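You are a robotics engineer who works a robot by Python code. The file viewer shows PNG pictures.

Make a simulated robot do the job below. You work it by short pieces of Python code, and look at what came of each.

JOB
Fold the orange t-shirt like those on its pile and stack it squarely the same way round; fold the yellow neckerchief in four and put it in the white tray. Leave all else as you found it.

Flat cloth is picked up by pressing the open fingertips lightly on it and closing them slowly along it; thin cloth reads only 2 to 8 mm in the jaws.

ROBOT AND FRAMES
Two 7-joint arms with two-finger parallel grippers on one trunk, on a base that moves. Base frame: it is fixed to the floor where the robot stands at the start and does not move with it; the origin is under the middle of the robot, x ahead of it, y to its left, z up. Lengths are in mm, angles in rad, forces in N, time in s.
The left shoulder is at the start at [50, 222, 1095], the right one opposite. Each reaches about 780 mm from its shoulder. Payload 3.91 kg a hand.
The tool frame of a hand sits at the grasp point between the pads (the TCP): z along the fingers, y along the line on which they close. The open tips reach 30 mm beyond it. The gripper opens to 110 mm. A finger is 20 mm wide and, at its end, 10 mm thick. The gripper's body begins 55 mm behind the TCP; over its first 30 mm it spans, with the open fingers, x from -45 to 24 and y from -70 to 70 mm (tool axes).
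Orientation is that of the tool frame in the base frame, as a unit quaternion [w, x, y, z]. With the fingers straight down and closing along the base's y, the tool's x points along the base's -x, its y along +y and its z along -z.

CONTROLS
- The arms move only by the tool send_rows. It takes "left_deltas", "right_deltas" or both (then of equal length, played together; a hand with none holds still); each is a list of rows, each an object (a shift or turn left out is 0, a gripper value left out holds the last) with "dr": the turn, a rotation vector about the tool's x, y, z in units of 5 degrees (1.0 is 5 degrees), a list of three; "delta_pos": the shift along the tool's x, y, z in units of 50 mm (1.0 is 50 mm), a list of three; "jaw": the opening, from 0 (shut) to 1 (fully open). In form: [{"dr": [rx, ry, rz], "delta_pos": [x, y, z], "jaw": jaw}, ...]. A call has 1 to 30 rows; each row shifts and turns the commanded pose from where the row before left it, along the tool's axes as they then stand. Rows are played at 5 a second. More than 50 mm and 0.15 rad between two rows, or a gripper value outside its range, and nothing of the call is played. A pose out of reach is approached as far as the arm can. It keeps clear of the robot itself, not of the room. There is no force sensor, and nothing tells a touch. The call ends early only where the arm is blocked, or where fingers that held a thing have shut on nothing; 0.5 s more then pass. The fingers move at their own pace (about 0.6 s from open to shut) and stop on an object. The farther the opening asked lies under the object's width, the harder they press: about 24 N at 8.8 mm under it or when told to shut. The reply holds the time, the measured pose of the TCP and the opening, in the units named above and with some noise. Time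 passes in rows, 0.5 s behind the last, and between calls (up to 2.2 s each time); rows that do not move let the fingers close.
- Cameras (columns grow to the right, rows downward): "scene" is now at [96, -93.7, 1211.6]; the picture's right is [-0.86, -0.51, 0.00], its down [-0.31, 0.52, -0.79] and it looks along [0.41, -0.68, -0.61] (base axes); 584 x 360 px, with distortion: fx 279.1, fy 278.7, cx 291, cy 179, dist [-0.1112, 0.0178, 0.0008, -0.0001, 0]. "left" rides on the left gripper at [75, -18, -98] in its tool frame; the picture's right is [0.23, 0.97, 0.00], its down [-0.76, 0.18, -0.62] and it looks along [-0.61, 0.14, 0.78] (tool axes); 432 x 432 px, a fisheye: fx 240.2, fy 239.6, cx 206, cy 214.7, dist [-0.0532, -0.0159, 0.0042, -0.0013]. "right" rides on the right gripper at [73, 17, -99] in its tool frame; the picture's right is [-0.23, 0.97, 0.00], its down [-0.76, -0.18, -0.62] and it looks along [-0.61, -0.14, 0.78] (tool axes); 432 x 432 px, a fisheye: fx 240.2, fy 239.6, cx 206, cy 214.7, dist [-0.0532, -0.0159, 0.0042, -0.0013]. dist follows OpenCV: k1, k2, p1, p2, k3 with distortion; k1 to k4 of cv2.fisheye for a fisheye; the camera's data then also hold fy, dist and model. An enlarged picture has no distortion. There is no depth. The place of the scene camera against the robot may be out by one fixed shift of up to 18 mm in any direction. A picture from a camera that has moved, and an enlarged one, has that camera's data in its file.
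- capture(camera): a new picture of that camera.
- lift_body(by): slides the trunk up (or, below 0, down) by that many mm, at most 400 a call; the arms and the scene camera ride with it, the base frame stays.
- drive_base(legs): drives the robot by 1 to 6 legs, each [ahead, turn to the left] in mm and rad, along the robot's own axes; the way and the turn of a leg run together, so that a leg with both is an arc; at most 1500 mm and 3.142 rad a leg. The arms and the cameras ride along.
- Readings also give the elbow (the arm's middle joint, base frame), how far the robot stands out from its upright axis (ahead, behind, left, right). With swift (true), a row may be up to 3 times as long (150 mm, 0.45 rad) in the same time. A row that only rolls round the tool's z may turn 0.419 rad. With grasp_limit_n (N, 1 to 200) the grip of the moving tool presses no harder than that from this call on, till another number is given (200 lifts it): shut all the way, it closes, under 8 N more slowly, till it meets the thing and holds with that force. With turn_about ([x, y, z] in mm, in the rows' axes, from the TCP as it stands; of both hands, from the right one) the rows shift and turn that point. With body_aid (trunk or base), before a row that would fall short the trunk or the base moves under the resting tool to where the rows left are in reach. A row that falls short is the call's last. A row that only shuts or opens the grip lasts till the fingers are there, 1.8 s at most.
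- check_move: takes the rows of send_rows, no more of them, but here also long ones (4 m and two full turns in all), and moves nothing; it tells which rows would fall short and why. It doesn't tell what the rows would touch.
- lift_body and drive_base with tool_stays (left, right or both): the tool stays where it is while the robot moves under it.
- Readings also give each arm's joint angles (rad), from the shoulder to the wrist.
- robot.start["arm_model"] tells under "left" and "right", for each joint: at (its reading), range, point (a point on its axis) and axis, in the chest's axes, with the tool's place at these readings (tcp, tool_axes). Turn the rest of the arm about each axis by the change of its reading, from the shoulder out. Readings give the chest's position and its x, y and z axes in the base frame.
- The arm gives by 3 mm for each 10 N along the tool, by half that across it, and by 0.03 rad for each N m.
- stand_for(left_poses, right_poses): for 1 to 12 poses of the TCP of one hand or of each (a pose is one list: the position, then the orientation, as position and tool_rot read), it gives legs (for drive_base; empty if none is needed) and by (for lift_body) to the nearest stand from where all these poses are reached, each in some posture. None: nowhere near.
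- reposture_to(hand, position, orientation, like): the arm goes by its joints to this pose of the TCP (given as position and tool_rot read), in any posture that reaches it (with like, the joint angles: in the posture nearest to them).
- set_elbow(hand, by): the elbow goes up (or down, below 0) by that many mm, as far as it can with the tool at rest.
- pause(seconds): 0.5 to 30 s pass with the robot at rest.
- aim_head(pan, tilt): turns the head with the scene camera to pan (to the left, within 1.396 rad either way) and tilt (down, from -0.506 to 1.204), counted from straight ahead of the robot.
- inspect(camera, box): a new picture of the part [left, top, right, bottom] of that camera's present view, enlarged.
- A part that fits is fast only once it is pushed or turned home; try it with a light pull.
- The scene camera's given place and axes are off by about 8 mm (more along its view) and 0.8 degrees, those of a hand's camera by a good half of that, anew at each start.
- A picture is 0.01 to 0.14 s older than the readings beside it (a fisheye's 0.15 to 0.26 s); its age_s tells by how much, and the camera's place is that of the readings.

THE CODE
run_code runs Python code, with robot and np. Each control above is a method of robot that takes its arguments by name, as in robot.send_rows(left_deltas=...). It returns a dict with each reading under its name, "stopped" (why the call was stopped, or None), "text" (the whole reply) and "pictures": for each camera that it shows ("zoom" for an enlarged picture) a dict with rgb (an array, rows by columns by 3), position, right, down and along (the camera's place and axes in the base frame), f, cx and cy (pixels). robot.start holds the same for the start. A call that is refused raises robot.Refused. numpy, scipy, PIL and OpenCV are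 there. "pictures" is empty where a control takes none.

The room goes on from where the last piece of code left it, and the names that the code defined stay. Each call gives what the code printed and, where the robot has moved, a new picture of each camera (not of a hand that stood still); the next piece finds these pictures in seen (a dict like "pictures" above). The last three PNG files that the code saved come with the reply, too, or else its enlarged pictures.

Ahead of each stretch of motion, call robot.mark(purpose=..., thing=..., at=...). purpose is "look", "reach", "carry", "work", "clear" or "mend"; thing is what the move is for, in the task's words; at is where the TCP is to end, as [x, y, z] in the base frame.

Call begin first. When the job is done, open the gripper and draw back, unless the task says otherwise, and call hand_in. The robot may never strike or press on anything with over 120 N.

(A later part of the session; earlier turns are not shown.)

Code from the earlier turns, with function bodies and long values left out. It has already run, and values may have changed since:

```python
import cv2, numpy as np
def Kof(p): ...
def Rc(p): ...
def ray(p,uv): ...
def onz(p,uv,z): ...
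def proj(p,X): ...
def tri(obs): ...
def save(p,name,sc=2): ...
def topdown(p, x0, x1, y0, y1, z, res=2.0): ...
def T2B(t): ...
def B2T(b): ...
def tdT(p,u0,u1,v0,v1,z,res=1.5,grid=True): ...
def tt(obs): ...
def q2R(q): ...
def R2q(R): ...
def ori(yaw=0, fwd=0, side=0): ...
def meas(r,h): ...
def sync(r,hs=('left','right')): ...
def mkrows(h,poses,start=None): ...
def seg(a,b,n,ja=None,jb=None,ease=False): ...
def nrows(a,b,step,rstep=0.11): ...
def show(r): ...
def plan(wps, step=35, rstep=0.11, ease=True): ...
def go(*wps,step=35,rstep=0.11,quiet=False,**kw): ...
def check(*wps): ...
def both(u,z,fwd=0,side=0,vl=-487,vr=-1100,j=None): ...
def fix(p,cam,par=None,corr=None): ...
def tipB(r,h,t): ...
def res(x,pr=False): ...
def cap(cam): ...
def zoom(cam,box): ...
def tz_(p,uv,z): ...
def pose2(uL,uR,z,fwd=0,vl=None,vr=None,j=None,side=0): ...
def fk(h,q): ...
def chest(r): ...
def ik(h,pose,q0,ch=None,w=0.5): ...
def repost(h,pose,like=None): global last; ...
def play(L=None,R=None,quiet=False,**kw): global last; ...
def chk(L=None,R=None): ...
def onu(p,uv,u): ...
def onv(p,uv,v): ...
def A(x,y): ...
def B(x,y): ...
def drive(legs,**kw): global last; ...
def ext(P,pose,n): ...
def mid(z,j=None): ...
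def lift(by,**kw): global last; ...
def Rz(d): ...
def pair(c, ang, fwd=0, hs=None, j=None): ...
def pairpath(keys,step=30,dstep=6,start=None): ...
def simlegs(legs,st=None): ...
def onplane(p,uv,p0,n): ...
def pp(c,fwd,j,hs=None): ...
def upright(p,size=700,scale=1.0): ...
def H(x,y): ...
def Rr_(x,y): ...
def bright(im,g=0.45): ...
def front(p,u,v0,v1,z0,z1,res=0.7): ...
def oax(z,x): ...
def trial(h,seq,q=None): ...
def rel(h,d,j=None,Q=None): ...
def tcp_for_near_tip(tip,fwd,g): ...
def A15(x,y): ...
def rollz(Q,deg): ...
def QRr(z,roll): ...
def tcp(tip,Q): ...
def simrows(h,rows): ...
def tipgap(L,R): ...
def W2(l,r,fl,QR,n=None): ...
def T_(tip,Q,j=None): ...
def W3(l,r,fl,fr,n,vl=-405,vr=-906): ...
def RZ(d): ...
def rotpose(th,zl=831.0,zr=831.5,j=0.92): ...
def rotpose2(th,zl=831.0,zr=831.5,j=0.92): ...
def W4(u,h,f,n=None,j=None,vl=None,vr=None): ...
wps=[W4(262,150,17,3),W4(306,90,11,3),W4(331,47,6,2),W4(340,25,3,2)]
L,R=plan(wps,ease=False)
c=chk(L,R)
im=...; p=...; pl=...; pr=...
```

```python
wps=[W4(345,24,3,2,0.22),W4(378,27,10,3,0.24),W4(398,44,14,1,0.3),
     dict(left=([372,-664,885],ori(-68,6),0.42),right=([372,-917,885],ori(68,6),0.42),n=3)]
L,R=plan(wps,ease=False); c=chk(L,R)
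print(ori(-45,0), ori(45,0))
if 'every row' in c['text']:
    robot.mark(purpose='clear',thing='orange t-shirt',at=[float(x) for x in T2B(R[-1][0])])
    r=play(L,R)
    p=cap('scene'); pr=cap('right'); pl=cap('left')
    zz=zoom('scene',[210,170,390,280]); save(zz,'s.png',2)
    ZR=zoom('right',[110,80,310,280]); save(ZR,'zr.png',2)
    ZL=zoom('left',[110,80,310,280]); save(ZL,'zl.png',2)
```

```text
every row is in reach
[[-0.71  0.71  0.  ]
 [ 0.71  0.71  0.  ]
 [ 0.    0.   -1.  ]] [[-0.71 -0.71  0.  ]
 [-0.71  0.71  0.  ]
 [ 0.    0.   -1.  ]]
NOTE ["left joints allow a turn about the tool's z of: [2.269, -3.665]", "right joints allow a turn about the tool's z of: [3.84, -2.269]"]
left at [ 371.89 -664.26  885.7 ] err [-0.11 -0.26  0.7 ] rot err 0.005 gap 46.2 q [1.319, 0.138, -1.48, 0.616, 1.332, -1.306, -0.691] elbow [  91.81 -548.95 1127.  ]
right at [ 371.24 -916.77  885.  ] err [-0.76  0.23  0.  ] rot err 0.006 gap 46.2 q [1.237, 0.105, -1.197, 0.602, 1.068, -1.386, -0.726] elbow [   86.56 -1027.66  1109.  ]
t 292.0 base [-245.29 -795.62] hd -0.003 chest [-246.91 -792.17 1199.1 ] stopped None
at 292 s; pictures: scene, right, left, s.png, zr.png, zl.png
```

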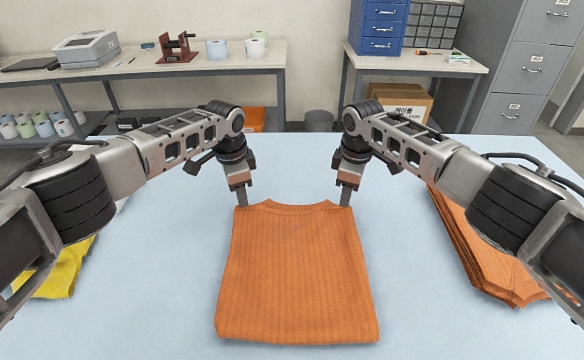

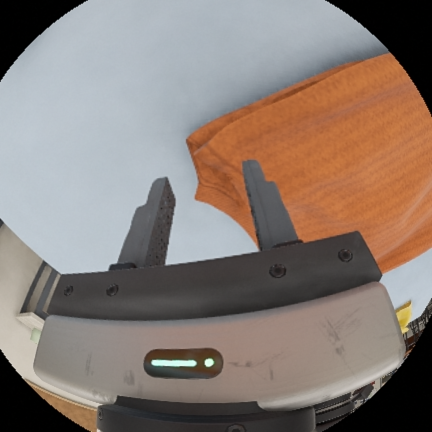

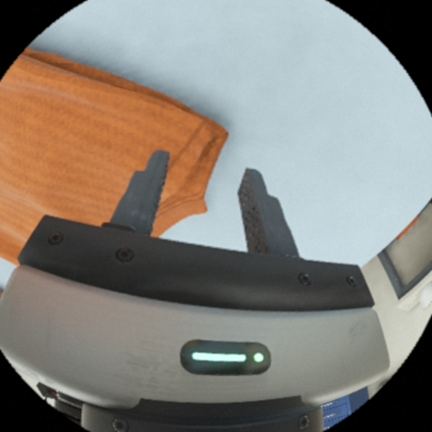

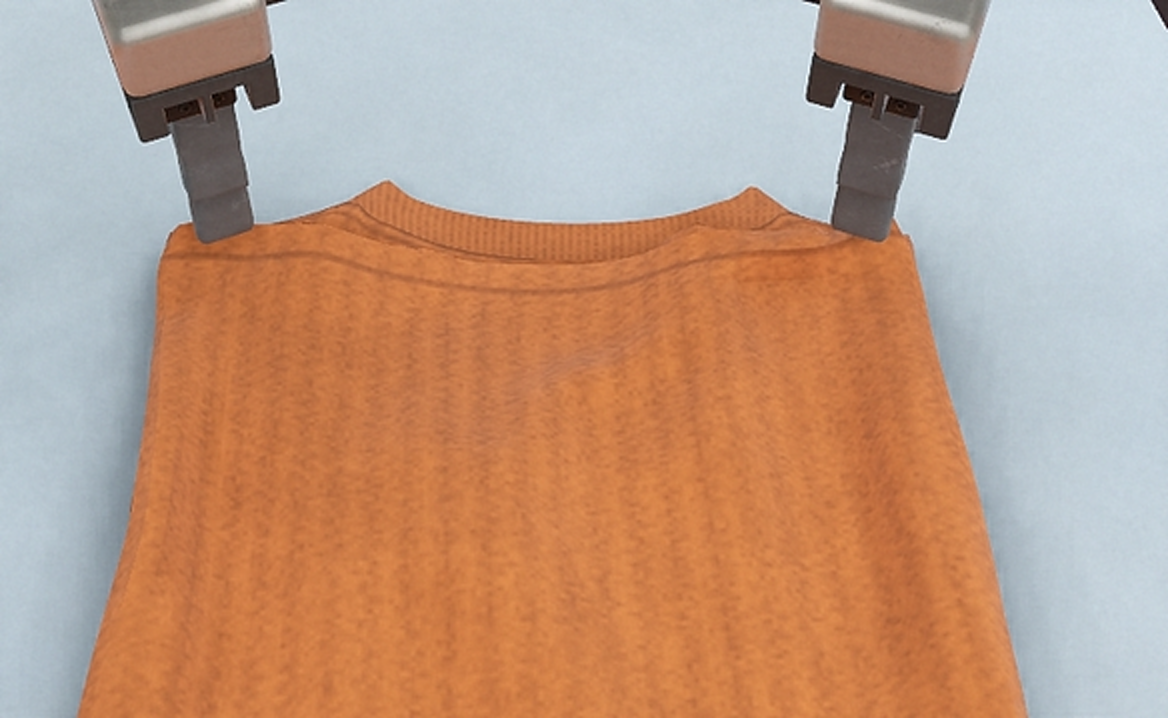

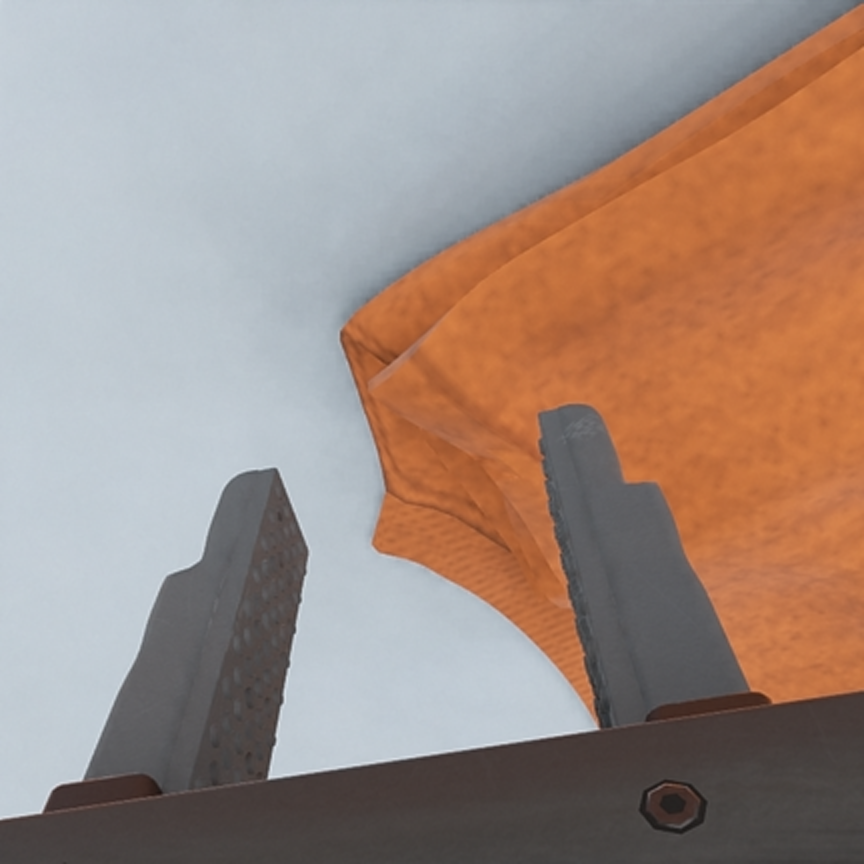

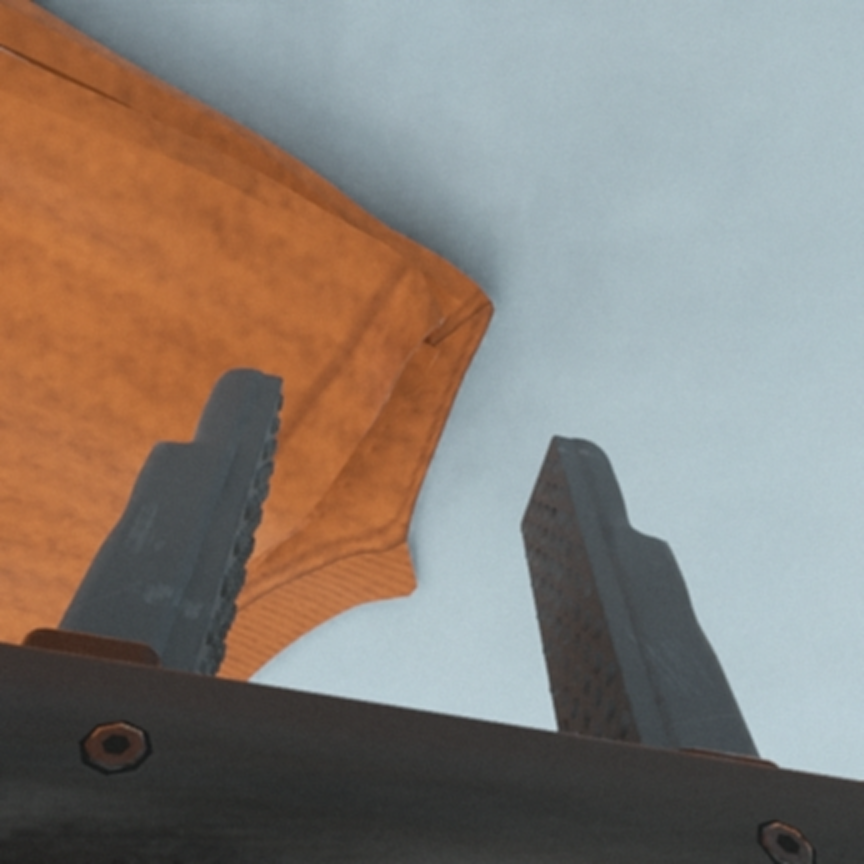

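```python
ZS=zz
print('R sh',tz_(ZR,(341/2,333/2),806),'R hem',tt([(ZS,(910/2,238/2)),(ZR,(370/2,385/2))]),'R tip',tt([(ZS,(751/2,186/2)),(ZR,(373/2,545/2))]))
print('L sh',tz_(ZL,(494/2,308/2),806),'L hem',tt([(ZS,(178/2,227/2)),(ZL,(440/2,320/2))]),'L tip',tt([(ZS,(387/2,181/2)),(ZL,(417/2,590/2))]))
im1=tdT(ZR,280,440,-980,-820,812,res=0.3); im2=tdT(ZL,280,440,-760,-600,812,res=0.3)
save(np.hstack([np.array(im2),np.array(im1)]),'t.png',1)
im=tdT(p,20,480,-1000,-580,815,res=0.7); save(im,'t2.png',1)
```

```text
R sh [[ 387.48 -933.67  806.  ]] R hem (array([ 378.28, -929.9 ,  820.9 ]), [6.0, 6.0]) R tip (array([ 421.62, -878.22,  799.83]), [0.7, 0.7])
L sh [[ 389.74 -646.29  806.  ]] L hem (array([ 375.53, -650.37,  824.28]), [0.5, 0.5]) L tip (array([ 427.11, -726.63,  799.08]), [0.3, 0.3])
at 292 s; pictures: t.png, t2.png
```

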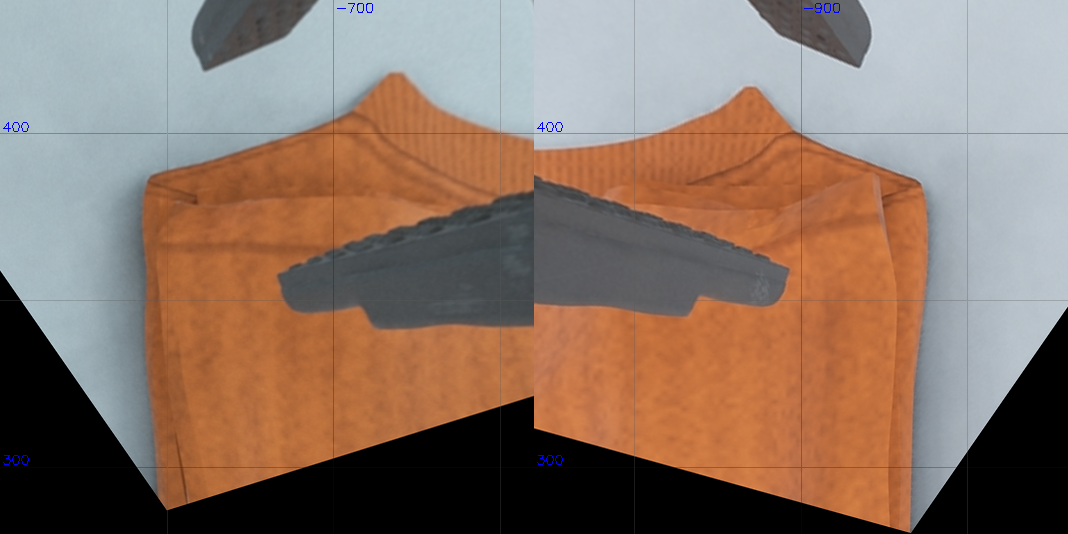

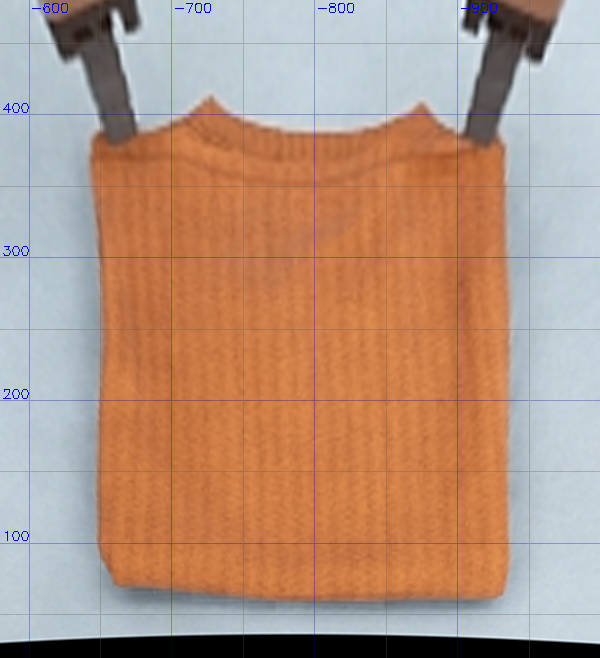

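```python
PSI=np.radians(37)
def QC(h,phi,beta,gam=8):
    phi=np.radians(phi); beta=np.radians(beta); g=np.radians(gam)
    m=np.array([-np.cos(phi),0,-np.sin(phi)]); n=np.array([np.sin(phi),0,-np.cos(phi)])
    i=np.array([0,-1.,0]) if h=='left' else np.array([0,1.,0])
    d0=np.sin(PSI)*m+np.cos(PSI)*i; r_=np.cos(PSI)*m-np.sin(PSI)*i
    z=np.cos(beta)*n+np.sin(beta)*d0
    z2=np.cos(g)*z-np.sin(g)*r_; x2=np.cos(g)*r_+np.sin(g)*z
    return oax(z2,x2)
dL=np.array([-np.sin(PSI),-np.cos(PSI),0]); dR=np.array([-np.sin(PSI),np.cos(PSI),0])
CL=np.array([388,-646,0.]); CR=np.array([386,-935,0.])
gl=CL+43*dL+[-2,2,0]; gr=CR+43*dR+[-2,-2,0]
print(gl,gr)
zc=1199
for h,g,s in (('left',gl,1),('right',gr,-1)):
    hw=103
    trial(h,[('pinch',(-246,-793,zc),tcp([g[0],g[1],805],QC(h,0,4)),QC(h,0,4)),
      ('mid',(-246,-793,zc),tcp([250,-790+s*hw,980],QC(h,50,35)),QC(h,50,35)),
      ('hang',(-246,-793,zc),tcp([180,-790+s*hw,1195],QC(h,90,60)),QC(h,90,60)),
      ('over',(-240,-1286,zc),tcp([447,-1286+s*hw,1180],QC(h,95,55)),QC(h,95,55)),
      ('touch',(-240,-1286,zc),tcp([440,-1286+s*hw,1140],QC(h,100,60)),QC(h,100,60)),
      ('half',(-240,-1286,zc),tcp([290,-1286+s*hw,1020],QC(h,130,95)),QC(h,130,95)),
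      ('end',(-240,-1286,zc),tcp([165,-1286+s*hw,875],QC(h,180,128)),QC(h,180,128)),
      ('out',(-240,-1286,zc),tcp([130,-1286+s*(hw+50),885],QC(h,180,128)),QC(h,180,128))])
```

```text
[ 360.12 -678.34    0.  ] [ 358.12 -902.66    0.  ]
  left pinch [ 1.21  0.14 -1.4   0.56  1.39 -1.21 -0.25] err 0 [  84. -550. 1097.]
  left mid [ 1.1   0.96 -1.23  2.01  1.17 -0.85  0.18] err 0 [ -27. -338. 1120.]
  left hang [ 1.3   1.23 -0.92  2.26  1.7  -0.78 -0.28] err 0 [ -81. -296. 1179.]
  left over [ 1.36  0.58 -0.96  1.17  1.75 -0.81 -1.  ] err 0 [  65. -915. 1155.]
  left touch [ 1.25  0.58 -0.92  1.17  1.82 -0.8  -1.19] err 0 [  58. -914. 1130.]
  left half [ 0.89  0.82 -0.86  1.58  1.98 -0.94 -1.69] err 0 [ -16. -856. 1075.]
  left end [ 0.52  1.05 -1.03  2.06  1.26 -0.54 -1.84] err 0 [-101. -814. 1063.]
  left out [ 0.44  1.29 -1.02  2.15  1.52 -0.41 -2.07] err 0 [-139. -782. 1114.]
  right pinch [ 1.13  0.11 -1.11  0.58  1.1  -1.29 -0.26] err 0 [   77. -1030.  1079.]
  right mid [ 0.8   0.83 -0.85  2.01  1.08 -1.06  0.08] err 0 [  -35. -1224.  1061.]
  right hang [ 0.97  1.03 -0.51  2.27  1.56 -1.01 -0.23] err 0 [  -54. -1266.  1123.]
  right over [ 1.24  0.48 -0.68  1.17  1.52 -0.96 -0.99] err 0 [   70. -1634.  1125.]
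  right touch [ 1.14  0.48 -0.65  1.17  1.6  -0.94 -1.17] err 0 [   61. -1636.  1101.]
  right half [ 0.75  0.7  -0.59  1.58  1.79 -1.1  -1.63] err 0 [  -19. -1692.  1038.]
  right end [ 0.27  0.94 -0.71  2.06  1.24 -0.71 -1.94] err 0 [ -125. -1740.  1023.]
  right out [ 0.11  1.19 -0.63  2.15  1.47 -0.56 -2.09] err 0 [ -160. -1781.  1081.]
at 292 s; pictures: none, as the robot has not moved
```

```python
QLp=QC('left',0,4); QRp=QC('right',0,4)
def tipz(g,z): return [g[0],g[1],z]
wps=[dict(left=T_(tipz(gl,832),QLp,0.436),right=T_(tipz(gr,832),QRp,0.436),n=4),
     dict(left=T_(tipz(gl,806),QLp,0.436),right=T_(tipz(gr,806),QRp,0.436),n=3)]
L,R=plan(wps,ease=False); c=chk(L,R)
if 'every row' in c['text']:
    robot.mark(purpose='reach',thing='orange t-shirt',at=[float(x) for x in T2B(R[-1][0])])
    r=play(L,R)
    ZR=zoom('right',[110,80,310,280]); save(ZR,'zr.png',2)
    ZL=zoom('left',[110,80,310,280]); save(ZL,'zl.png',2)
```

```text
every row is in reach
NOTE ["left joints allow a turn about the tool's z of: [2.618, -3.142]", "right joints allow a turn about the tool's z of: [3.316, -2.793]"]
left at [ 358.28 -674.64  839.7 ] err [ 0.25 -0.46  4.06] rot err 0.006 gap 46.3 q [1.223, 0.134, -1.431, 0.555, 1.41, -1.203, -0.239] elbow [  83.62 -549.91 1101.  ]
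right at [ 355.44 -906.06  839.1 ] err [-0.6   0.77  3.46] rot err 0.007 gap 48.7 q [1.14, 0.117, -1.145, 0.585, 1.134, -1.283, -0.248] elbow [   77.21 -1031.2   1083.  ]
t 294.1 base [-245.29 -795.62] hd -0.003 chest [-248.27 -792.26 1199.8 ] stopped None
at 294 s; pictures: scene, right, left, zr.png, zl.png
```

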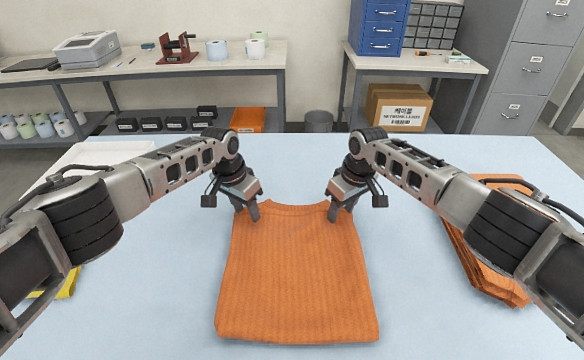

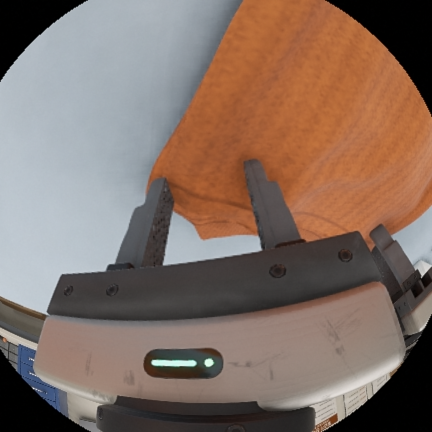

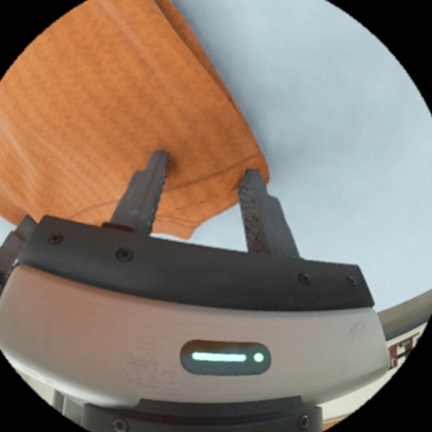

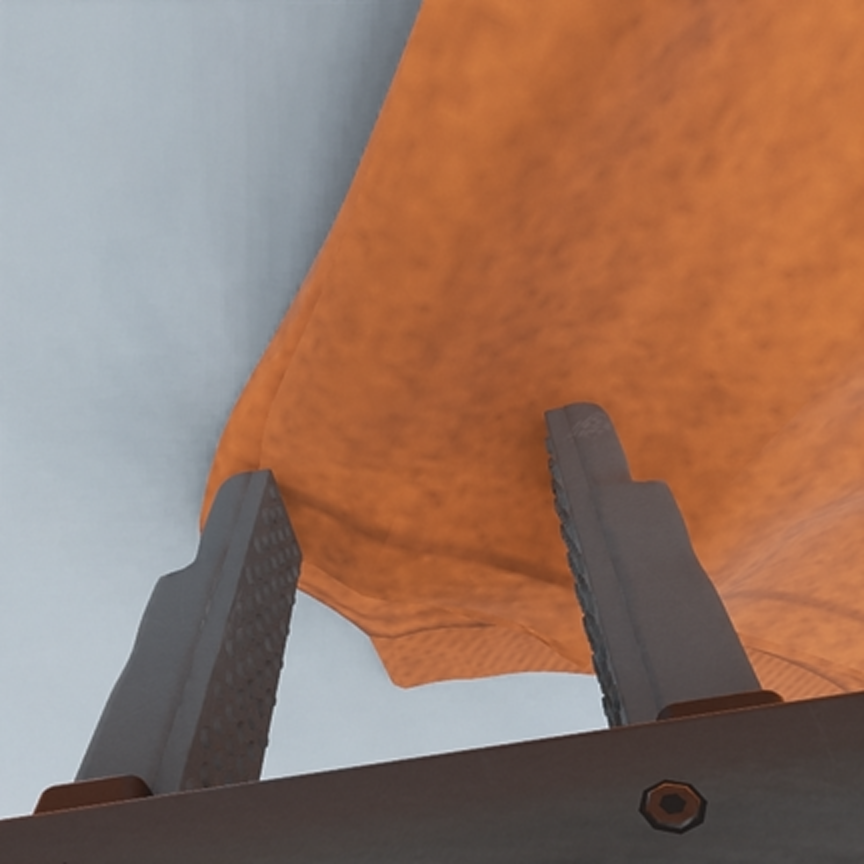

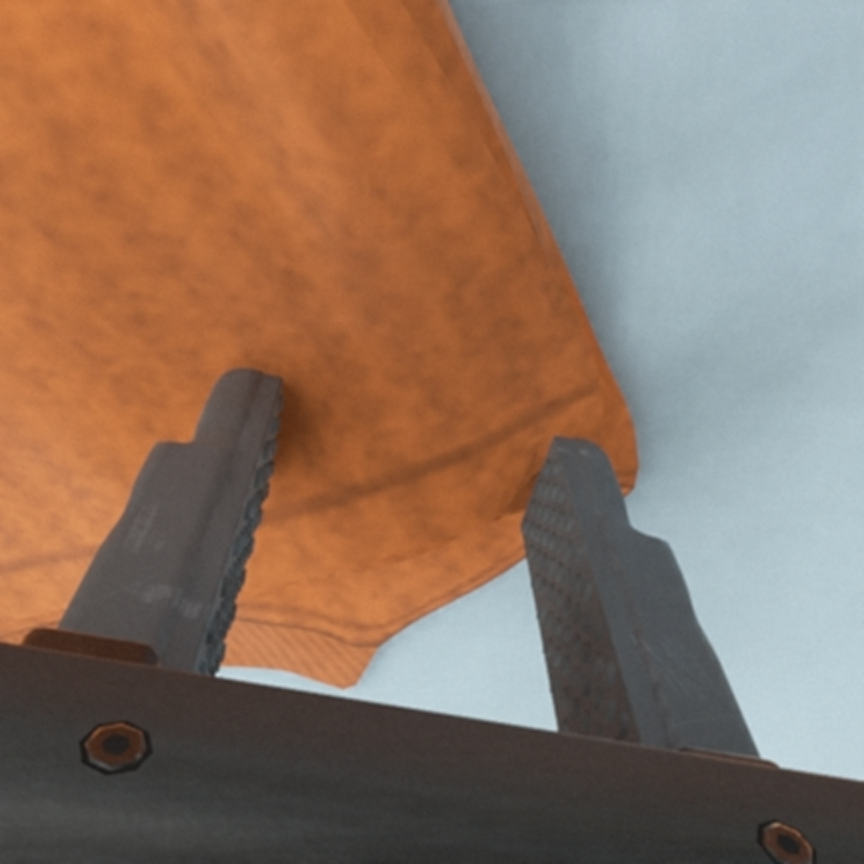

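```python
gl2=gl+15*dL; gr2=gr+15*dR
wps=[dict(left=T_(tipz(gl2,806.5),QLp,0.0),right=T_(tipz(gr2,806.5),QRp,0.0),n=9),
     dict(left=T_(tipz(gl2,806.5),QLp,0.0),right=T_(tipz(gr2,806.5),QRp,0.0),n=2),
     dict(left=T_(tipz(gl2+[-10,0,0],845),QC('left',8,10),0.0),right=T_(tipz(gr2+[-10,0,0],845),QC('right',8,10),0.0),n=3)]
L,R=plan(wps,ease=False); c=chk(L,R)
if 'every row' in c['text']:
    r=play(L,R)
    ZR=zoom('right',[110,80,310,280]); save(ZR,'zr.png',2)
    ZL=zoom('left',[110,80,310,280]); save(ZL,'zl.png',2)
    zz=zoom('scene',[200,160,400,290]); save(zz,'s.png',2)
```

```text
every row is in reach
NOTE ["left joints allow a turn about the tool's z of: [2.967, -2.967]", "right joints allow a turn about the tool's z of: [3.665, -2.967]"]
left at [ 336.77 -684.47  874.2 ] err [-0.03 -0.78  0.26] rot err 0.003 gap 5.7 q [1.237, 0.363, -1.447, 1.025, 1.393, -1.157, -0.009] elbow [  73.41 -483.22 1108.  ]
right at [ 334.12 -896.58  873.4 ] err [-0.68  0.74 -0.54] rot err 0.005 gap 4.5 q [1.075, 0.309, -1.105, 1.025, 1.124, -1.319, -0.058] elbow [   61.42 -1088.47  1070.  ]
t 297.6 base [-245.29 -795.62] hd -0.003 chest [-246.91 -792.17 1199.4 ] stopped None
at 298 s; pictures: scene, right, left, zr.png, zl.png, s.png
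```

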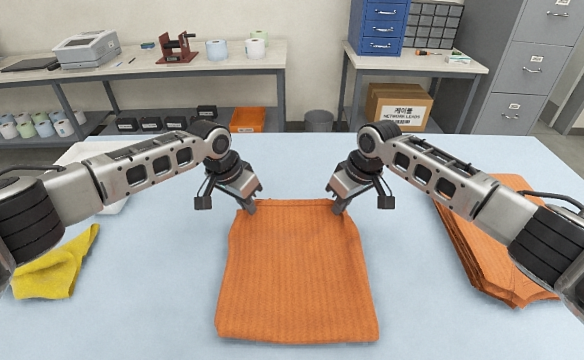

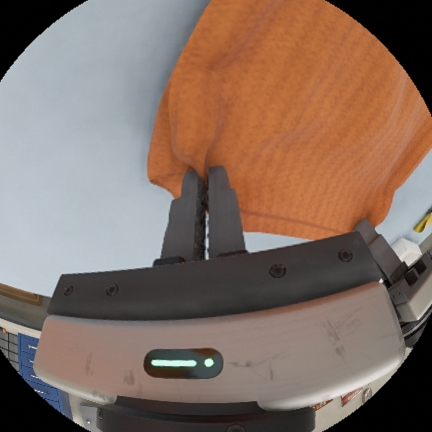

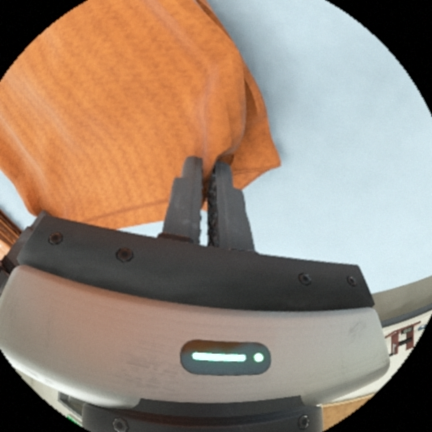

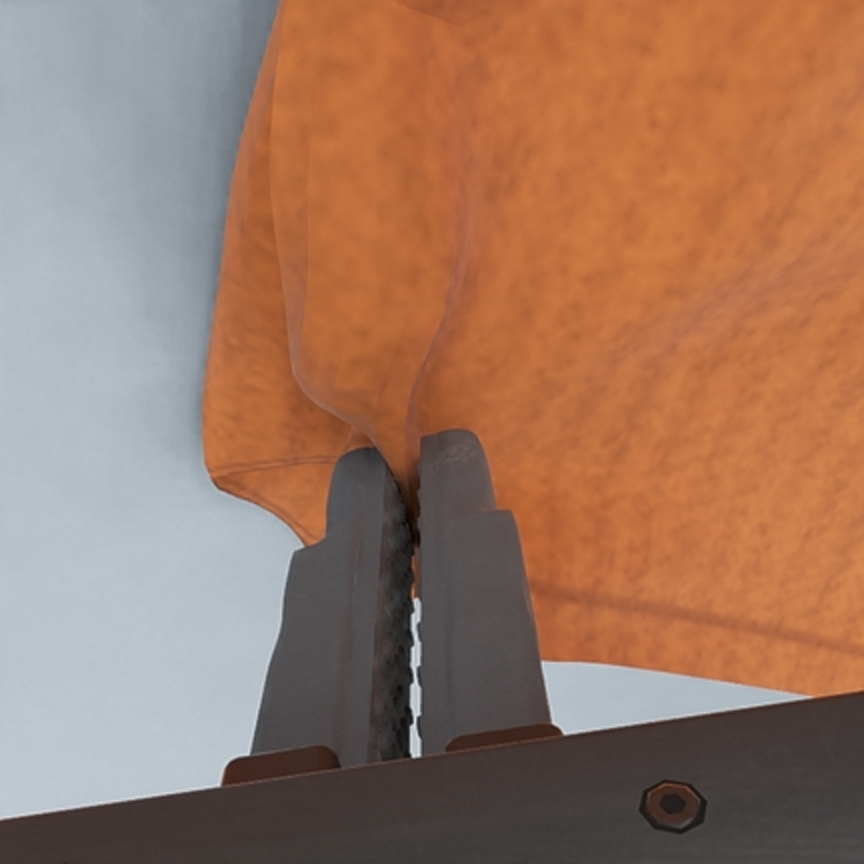

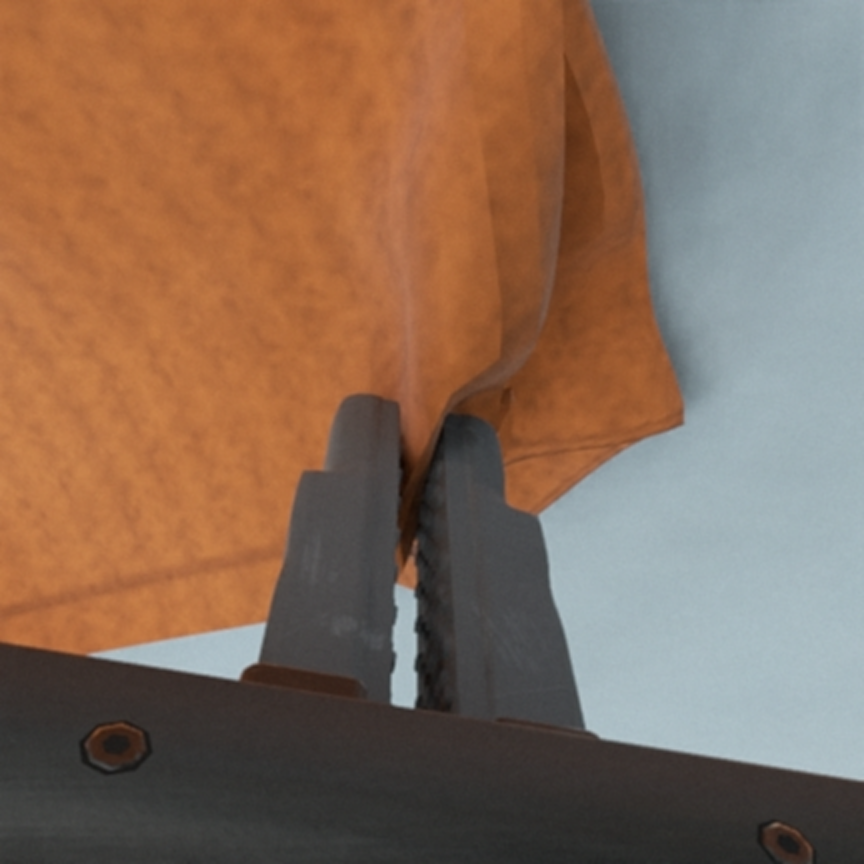

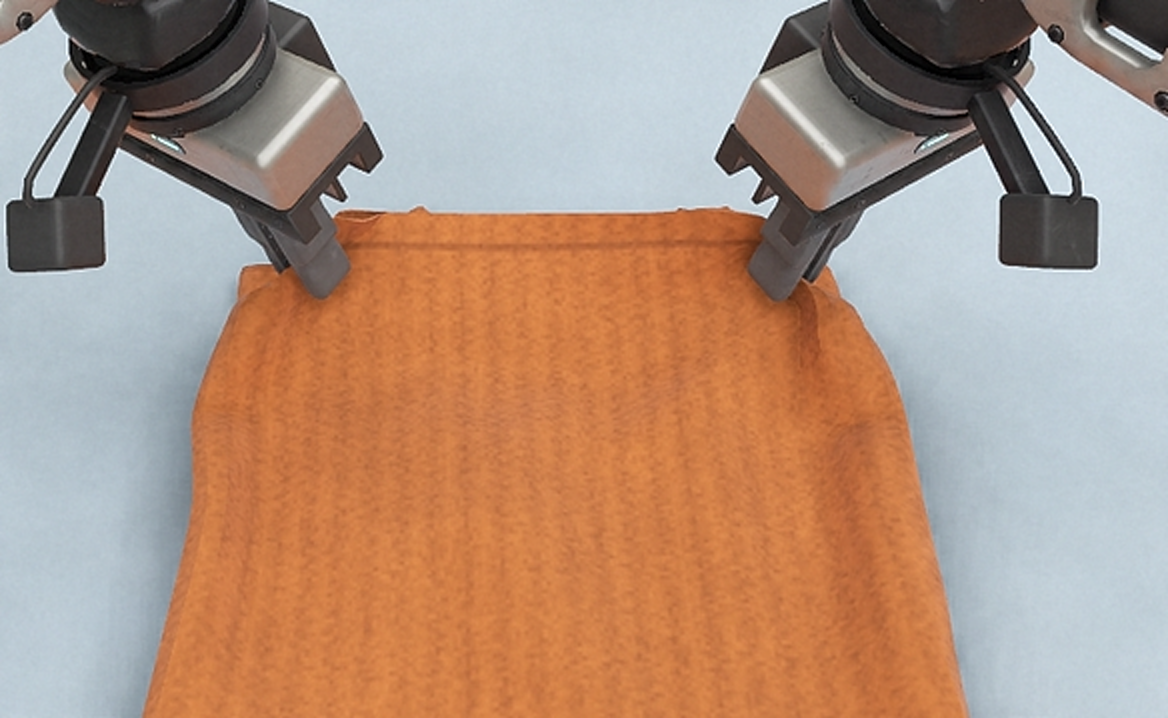

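```python
wps=[dict(left=T_(tipz(gl2,815),QLp,0.0),right=T_(tipz(gr2,815),QRp,0.0),n=2),
     dict(left=T_(tipz(gl,817),QLp,0.46),right=T_(tipz(gr,817),QRp,0.46),n=3)]
PSI=np.radians(10)
dL=np.array([-np.sin(PSI),-np.cos(PSI),0]); dR=np.array([-np.sin(PSI),np.cos(PSI),0])
QLs=QC('left',0,7); QRs=QC('right',0,7)
wps+=[dict(left=T_([356,-672,845],QC('left',0,6,8),0.52),right=T_([354,-909,845],QC('right',0,6,8),0.52),n=4)]
L,R=plan(wps,ease=False); c=chk(L,R)
if 'every row' in c['text']:
    robot.mark(purpose='mend',thing='orange t-shirt',at=[float(x) for x in T2B(R[-1][0])])
    r=play(L,R)
    ZR=zoom('right',[110,80,310,280]); save(ZR,'zr.png',2)
    ZL=zoom('left',[110,80,310,280]); save(ZL,'zl.png',2)
    im1=tdT(ZR,280,440,-980,-820,812,res=0.3); im2=tdT(ZL,280,440,-760,-600,812,res=0.3)
    save(np.hstack([np.array(im2),np.array(im1)]),'t.png',1)
```

```text
every row is in reach
NOTE ["left joints allow a turn about the tool's z of: [3.316, -2.618]", "right joints allow a turn about the tool's z of: [2.793, -3.316]"]
left at [ 351.94 -669.44  874.6 ] err [-0.49 -1.22  0.05] rot err 0.003 gap 57.3 q [1.272, 0.283, -1.466, 0.857, 1.386, -1.229, 0.401] elbow [  82.24 -506.61 1115.  ]
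right at [ 349.6  -912.11  874.4 ] err [-0.83  0.67 -0.15] rot err 0.005 gap 56.8 q [1.134, 0.243, -1.127, 0.867, 1.091, -1.368, 0.365] elbow [   72.02 -1068.43  1083.  ]
t 300.7 base [-245.29 -795.62] hd -0.003 chest [-247.01 -792.21 1199.1 ] stopped None
at 301 s; pictures: scene, right, left, zr.png, zl.png, t.png
```

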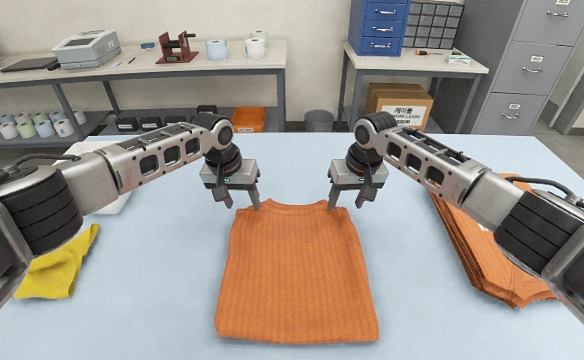

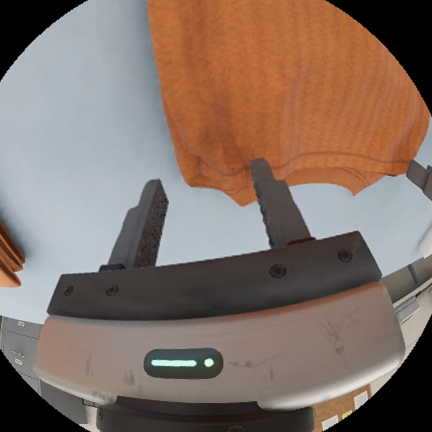

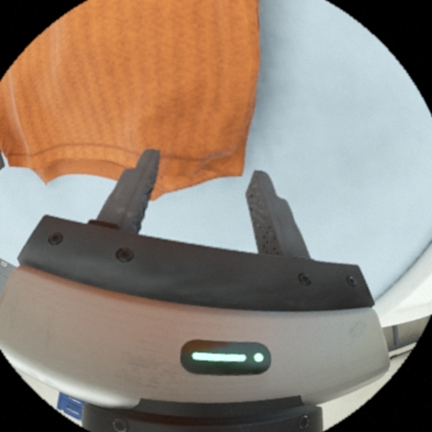

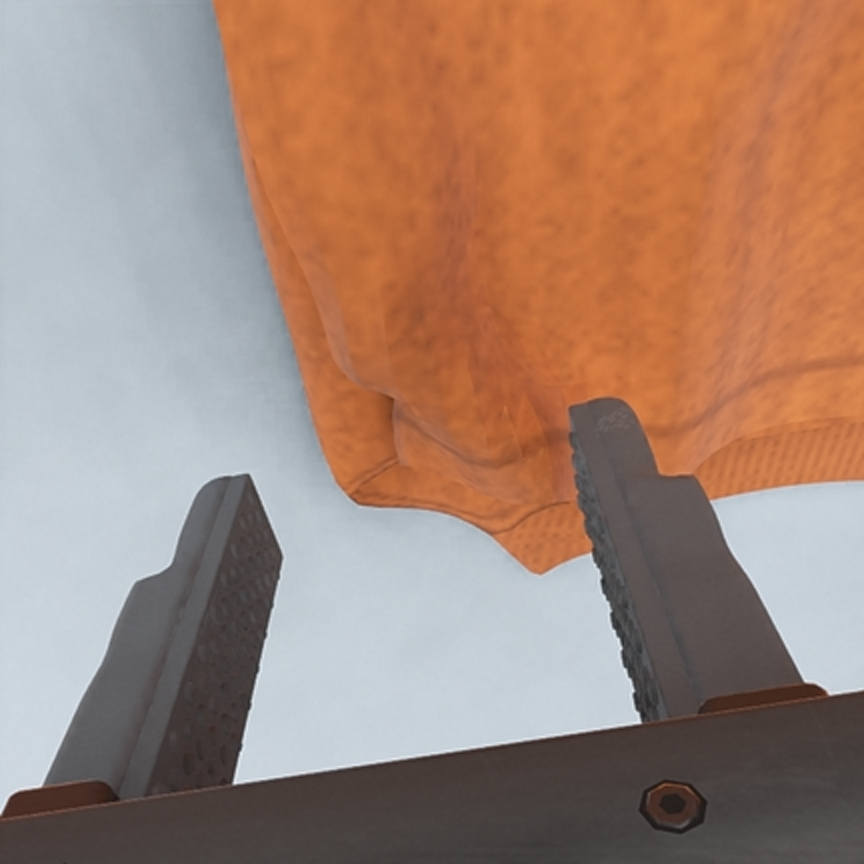

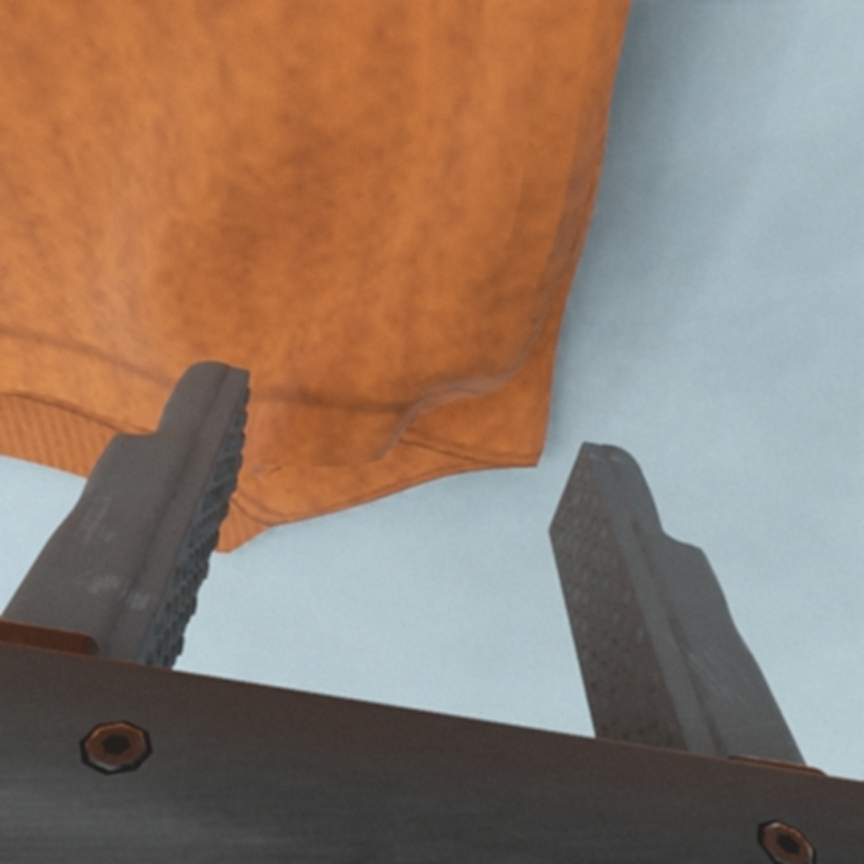

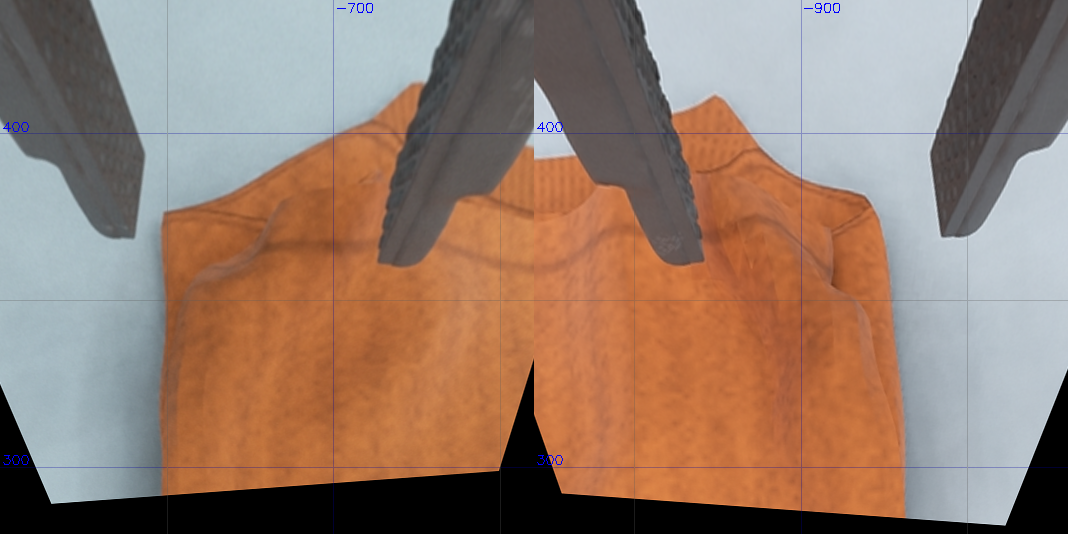

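```python
gl=np.array([337,-674.,0]); gr=np.array([337,-903.,0])
QLs=QC('left',0,8); QRs=QC('right',0,8)
wps=[dict(left=T_(tipz(gl,830),QLs,0.55),right=T_(tipz(gr,830),QRs,0.55),n=2),
     dict(left=T_(tipz(gl,805),QLs,0.55),right=T_(tipz(gr,805),QRs,0.55),n=3)]
L,R=plan(wps,ease=False); c=chk(L,R)
def ftips(r,h,gap=None):
    P,Qm=meas(r,h)[:2]
    return P,Qm
if 'every row' in c['text']:
    robot.mark(purpose='reach',thing='orange t-shirt',at=[float(x) for x in T2B(R[-1][0])])
    r=play(L,R)
    ZR=zoom('right',[110,80,310,280]); save(ZR,'zr.png',2)
    ZL=zoom('left',[110,80,310,280]); save(ZL,'zl.png',2)
    zz=zoom('scene',[200,170,400,290]); save(zz,'s.png',2)
    for h in ('left','right'):
        m=meas(r,h); P,Qm=m[0],m[1]
        print(h,[np.round(P+30*Qm[:,2]+s*30*Qm[:,1],1) for s in (1,-1)])
```

```text
every row is in reach
NOTE ["left joints allow a turn about the tool's z of: [3.316, -2.618]", "right joints allow a turn about the tool's z of: [2.793, -3.316]"]
left at [ 332.49 -670.59  836.4 ] err [-1.12 -1.38  1.98] rot err 0.007 gap 60.5 q [1.187, 0.325, -1.463, 0.927, 1.356, -1.15, 0.429] elbow [  71.33 -494.69 1093.  ]
right at [ 332.44 -907.15  835.9 ] err [-1.16  0.65  1.48] rot err 0.004 gap 60.9 q [1.044, 0.262, -1.122, 0.908, 1.073, -1.292, 0.377] elbow [   59.28 -1074.31  1060.  ]
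t 302.0 base [-245.29 -795.62] hd -0.003 chest [-247.82 -792.3  1199.3 ] stopped None
left [array([ 341.2, -646.2,  802.8]), array([ 330.9, -704.7,  811.2])]
right [array([ 330.6, -873.1,  810.7]), array([ 341.1, -931.6,  802.3])]
at 302 s; pictures: scene, right, left, zr.png, zl.png, s.png
```

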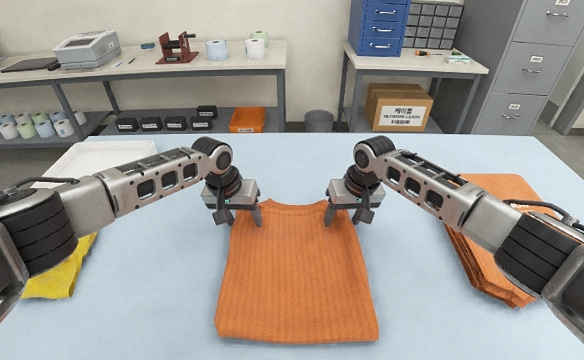

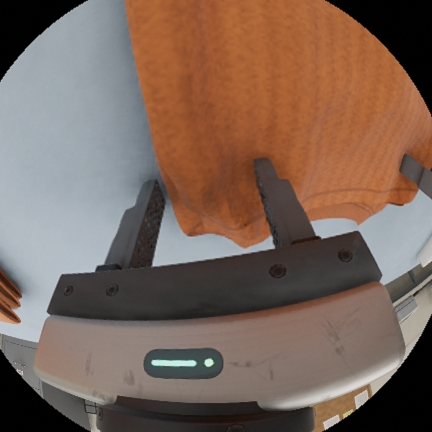

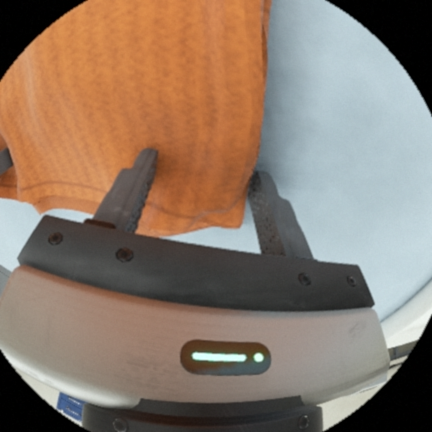

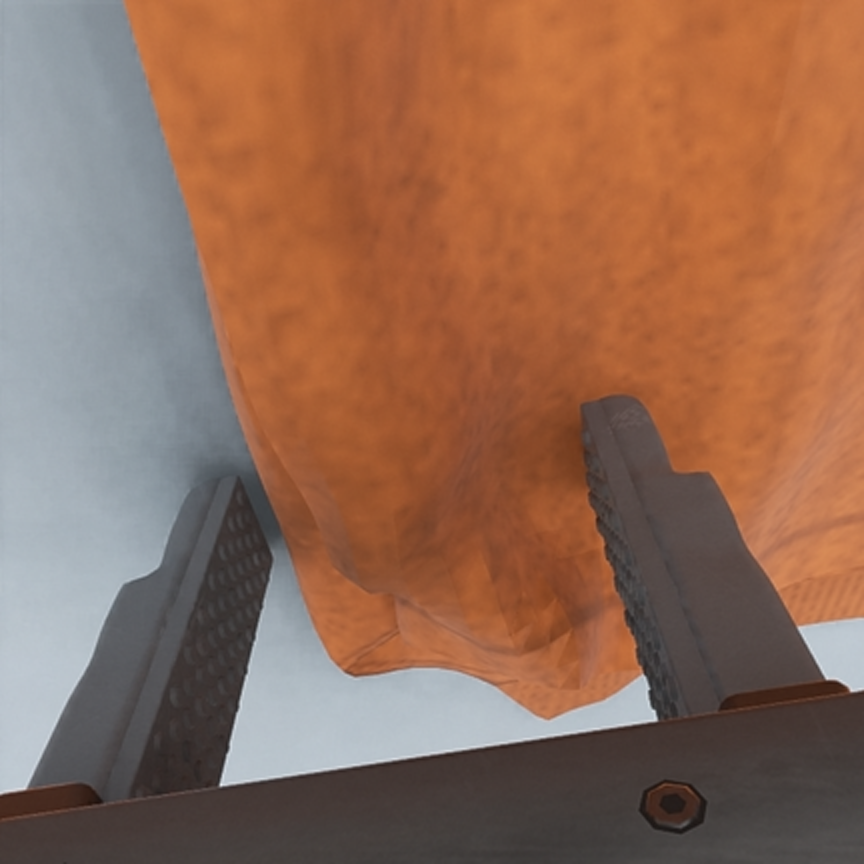

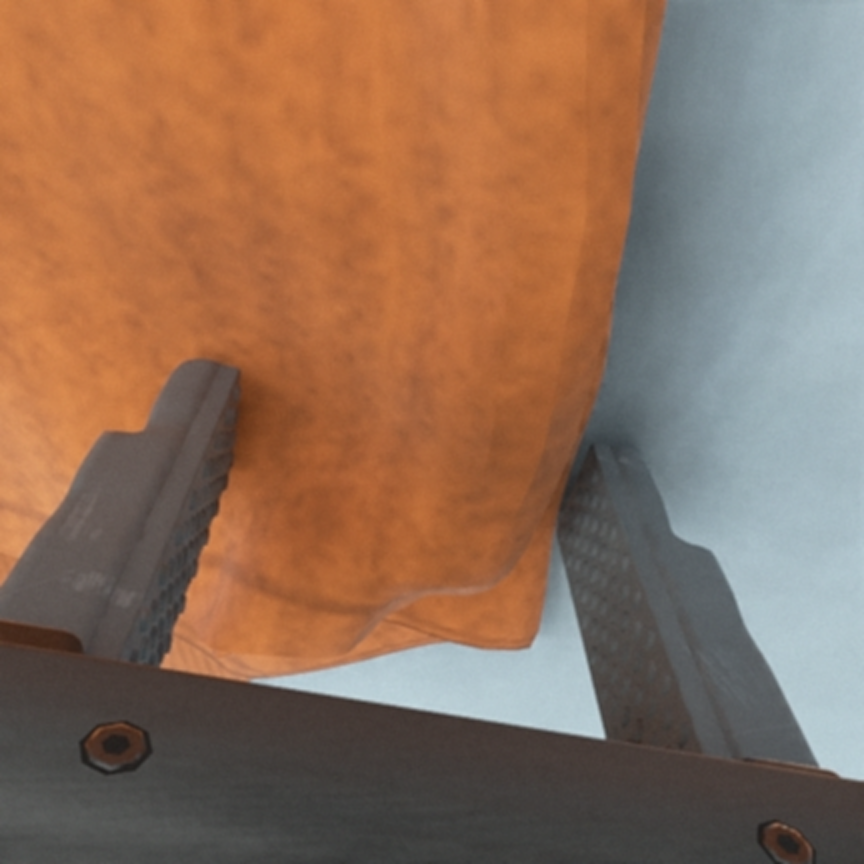

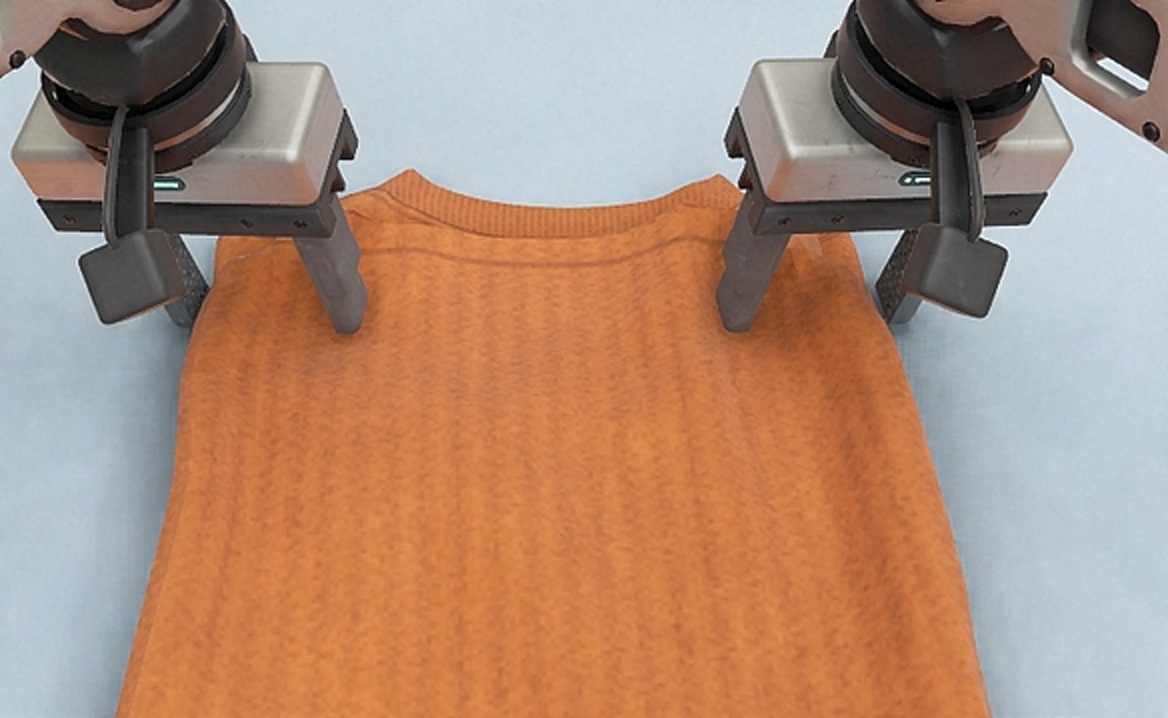

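```python
IN={'left':np.array([331.5,-703.5,808.0]),'right':np.array([331.5,-873.5,807.8])}
SG={'left':-1,'right':1}
def from_inner(h,pt,Qm,g): return pt-30*Qm[:,2]-SG[h]*g/2*Qm[:,1]
wps=[]
for gcmd in [60.5,56,50,44,38,32,26,21,16,11,5,0,0]:
    g=max(gcmd,12)
    b=np.degrees(np.arcsin(9.0/(g+9)))
    d={h:(from_inner(h,IN[h],QC(h,0,b),g),QC(h,0,b),gcmd/110) for h in ('left','right')}
    d['n']=1; wps.append(d)
L,R=plan(wps,ease=False); c=chk(L,R)
if 'every row' in c['text']:
    r=play(L,R)
    ZR=zoom('right',[110,80,310,280]); save(ZR,'zr.png',2)
    ZL=zoom('left',[110,80,310,280]); save(ZL,'zl.png',2)
    zz=zoom('scene',[200,170,400,290]); save(zz,'s.png',2)
```

```text
every row is in reach
NOTE ["left joints allow a turn about the tool's z of: [3.142, -2.793]", "right joints allow a turn about the tool's z of: [2.793, -3.142]"]
left at [ 330.3  -685.74  835.  ] err [-0.24 -0.84  2.73] rot err 0.010 gap 9.3 q [1.091, 0.342, -1.278, 0.84, 1.574, -1.107, 0.192] elbow [  60.31 -488.16 1072.  ]
right at [ 330.15 -891.45  834.  ] err [-0.39  0.65  1.93] rot err 0.003 gap 9.3 q [0.977, 0.264, -0.953, 0.82, 1.288, -1.236, 0.178] elbow [   51.44 -1076.2   1046.  ]
t 305.6 base [-245.29 -795.62] hd -0.003 chest [-247.86 -792.21 1199.1 ] stopped None
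at 308 s; pictures: scene, right, left, zr.png, zl.png, s.png
```

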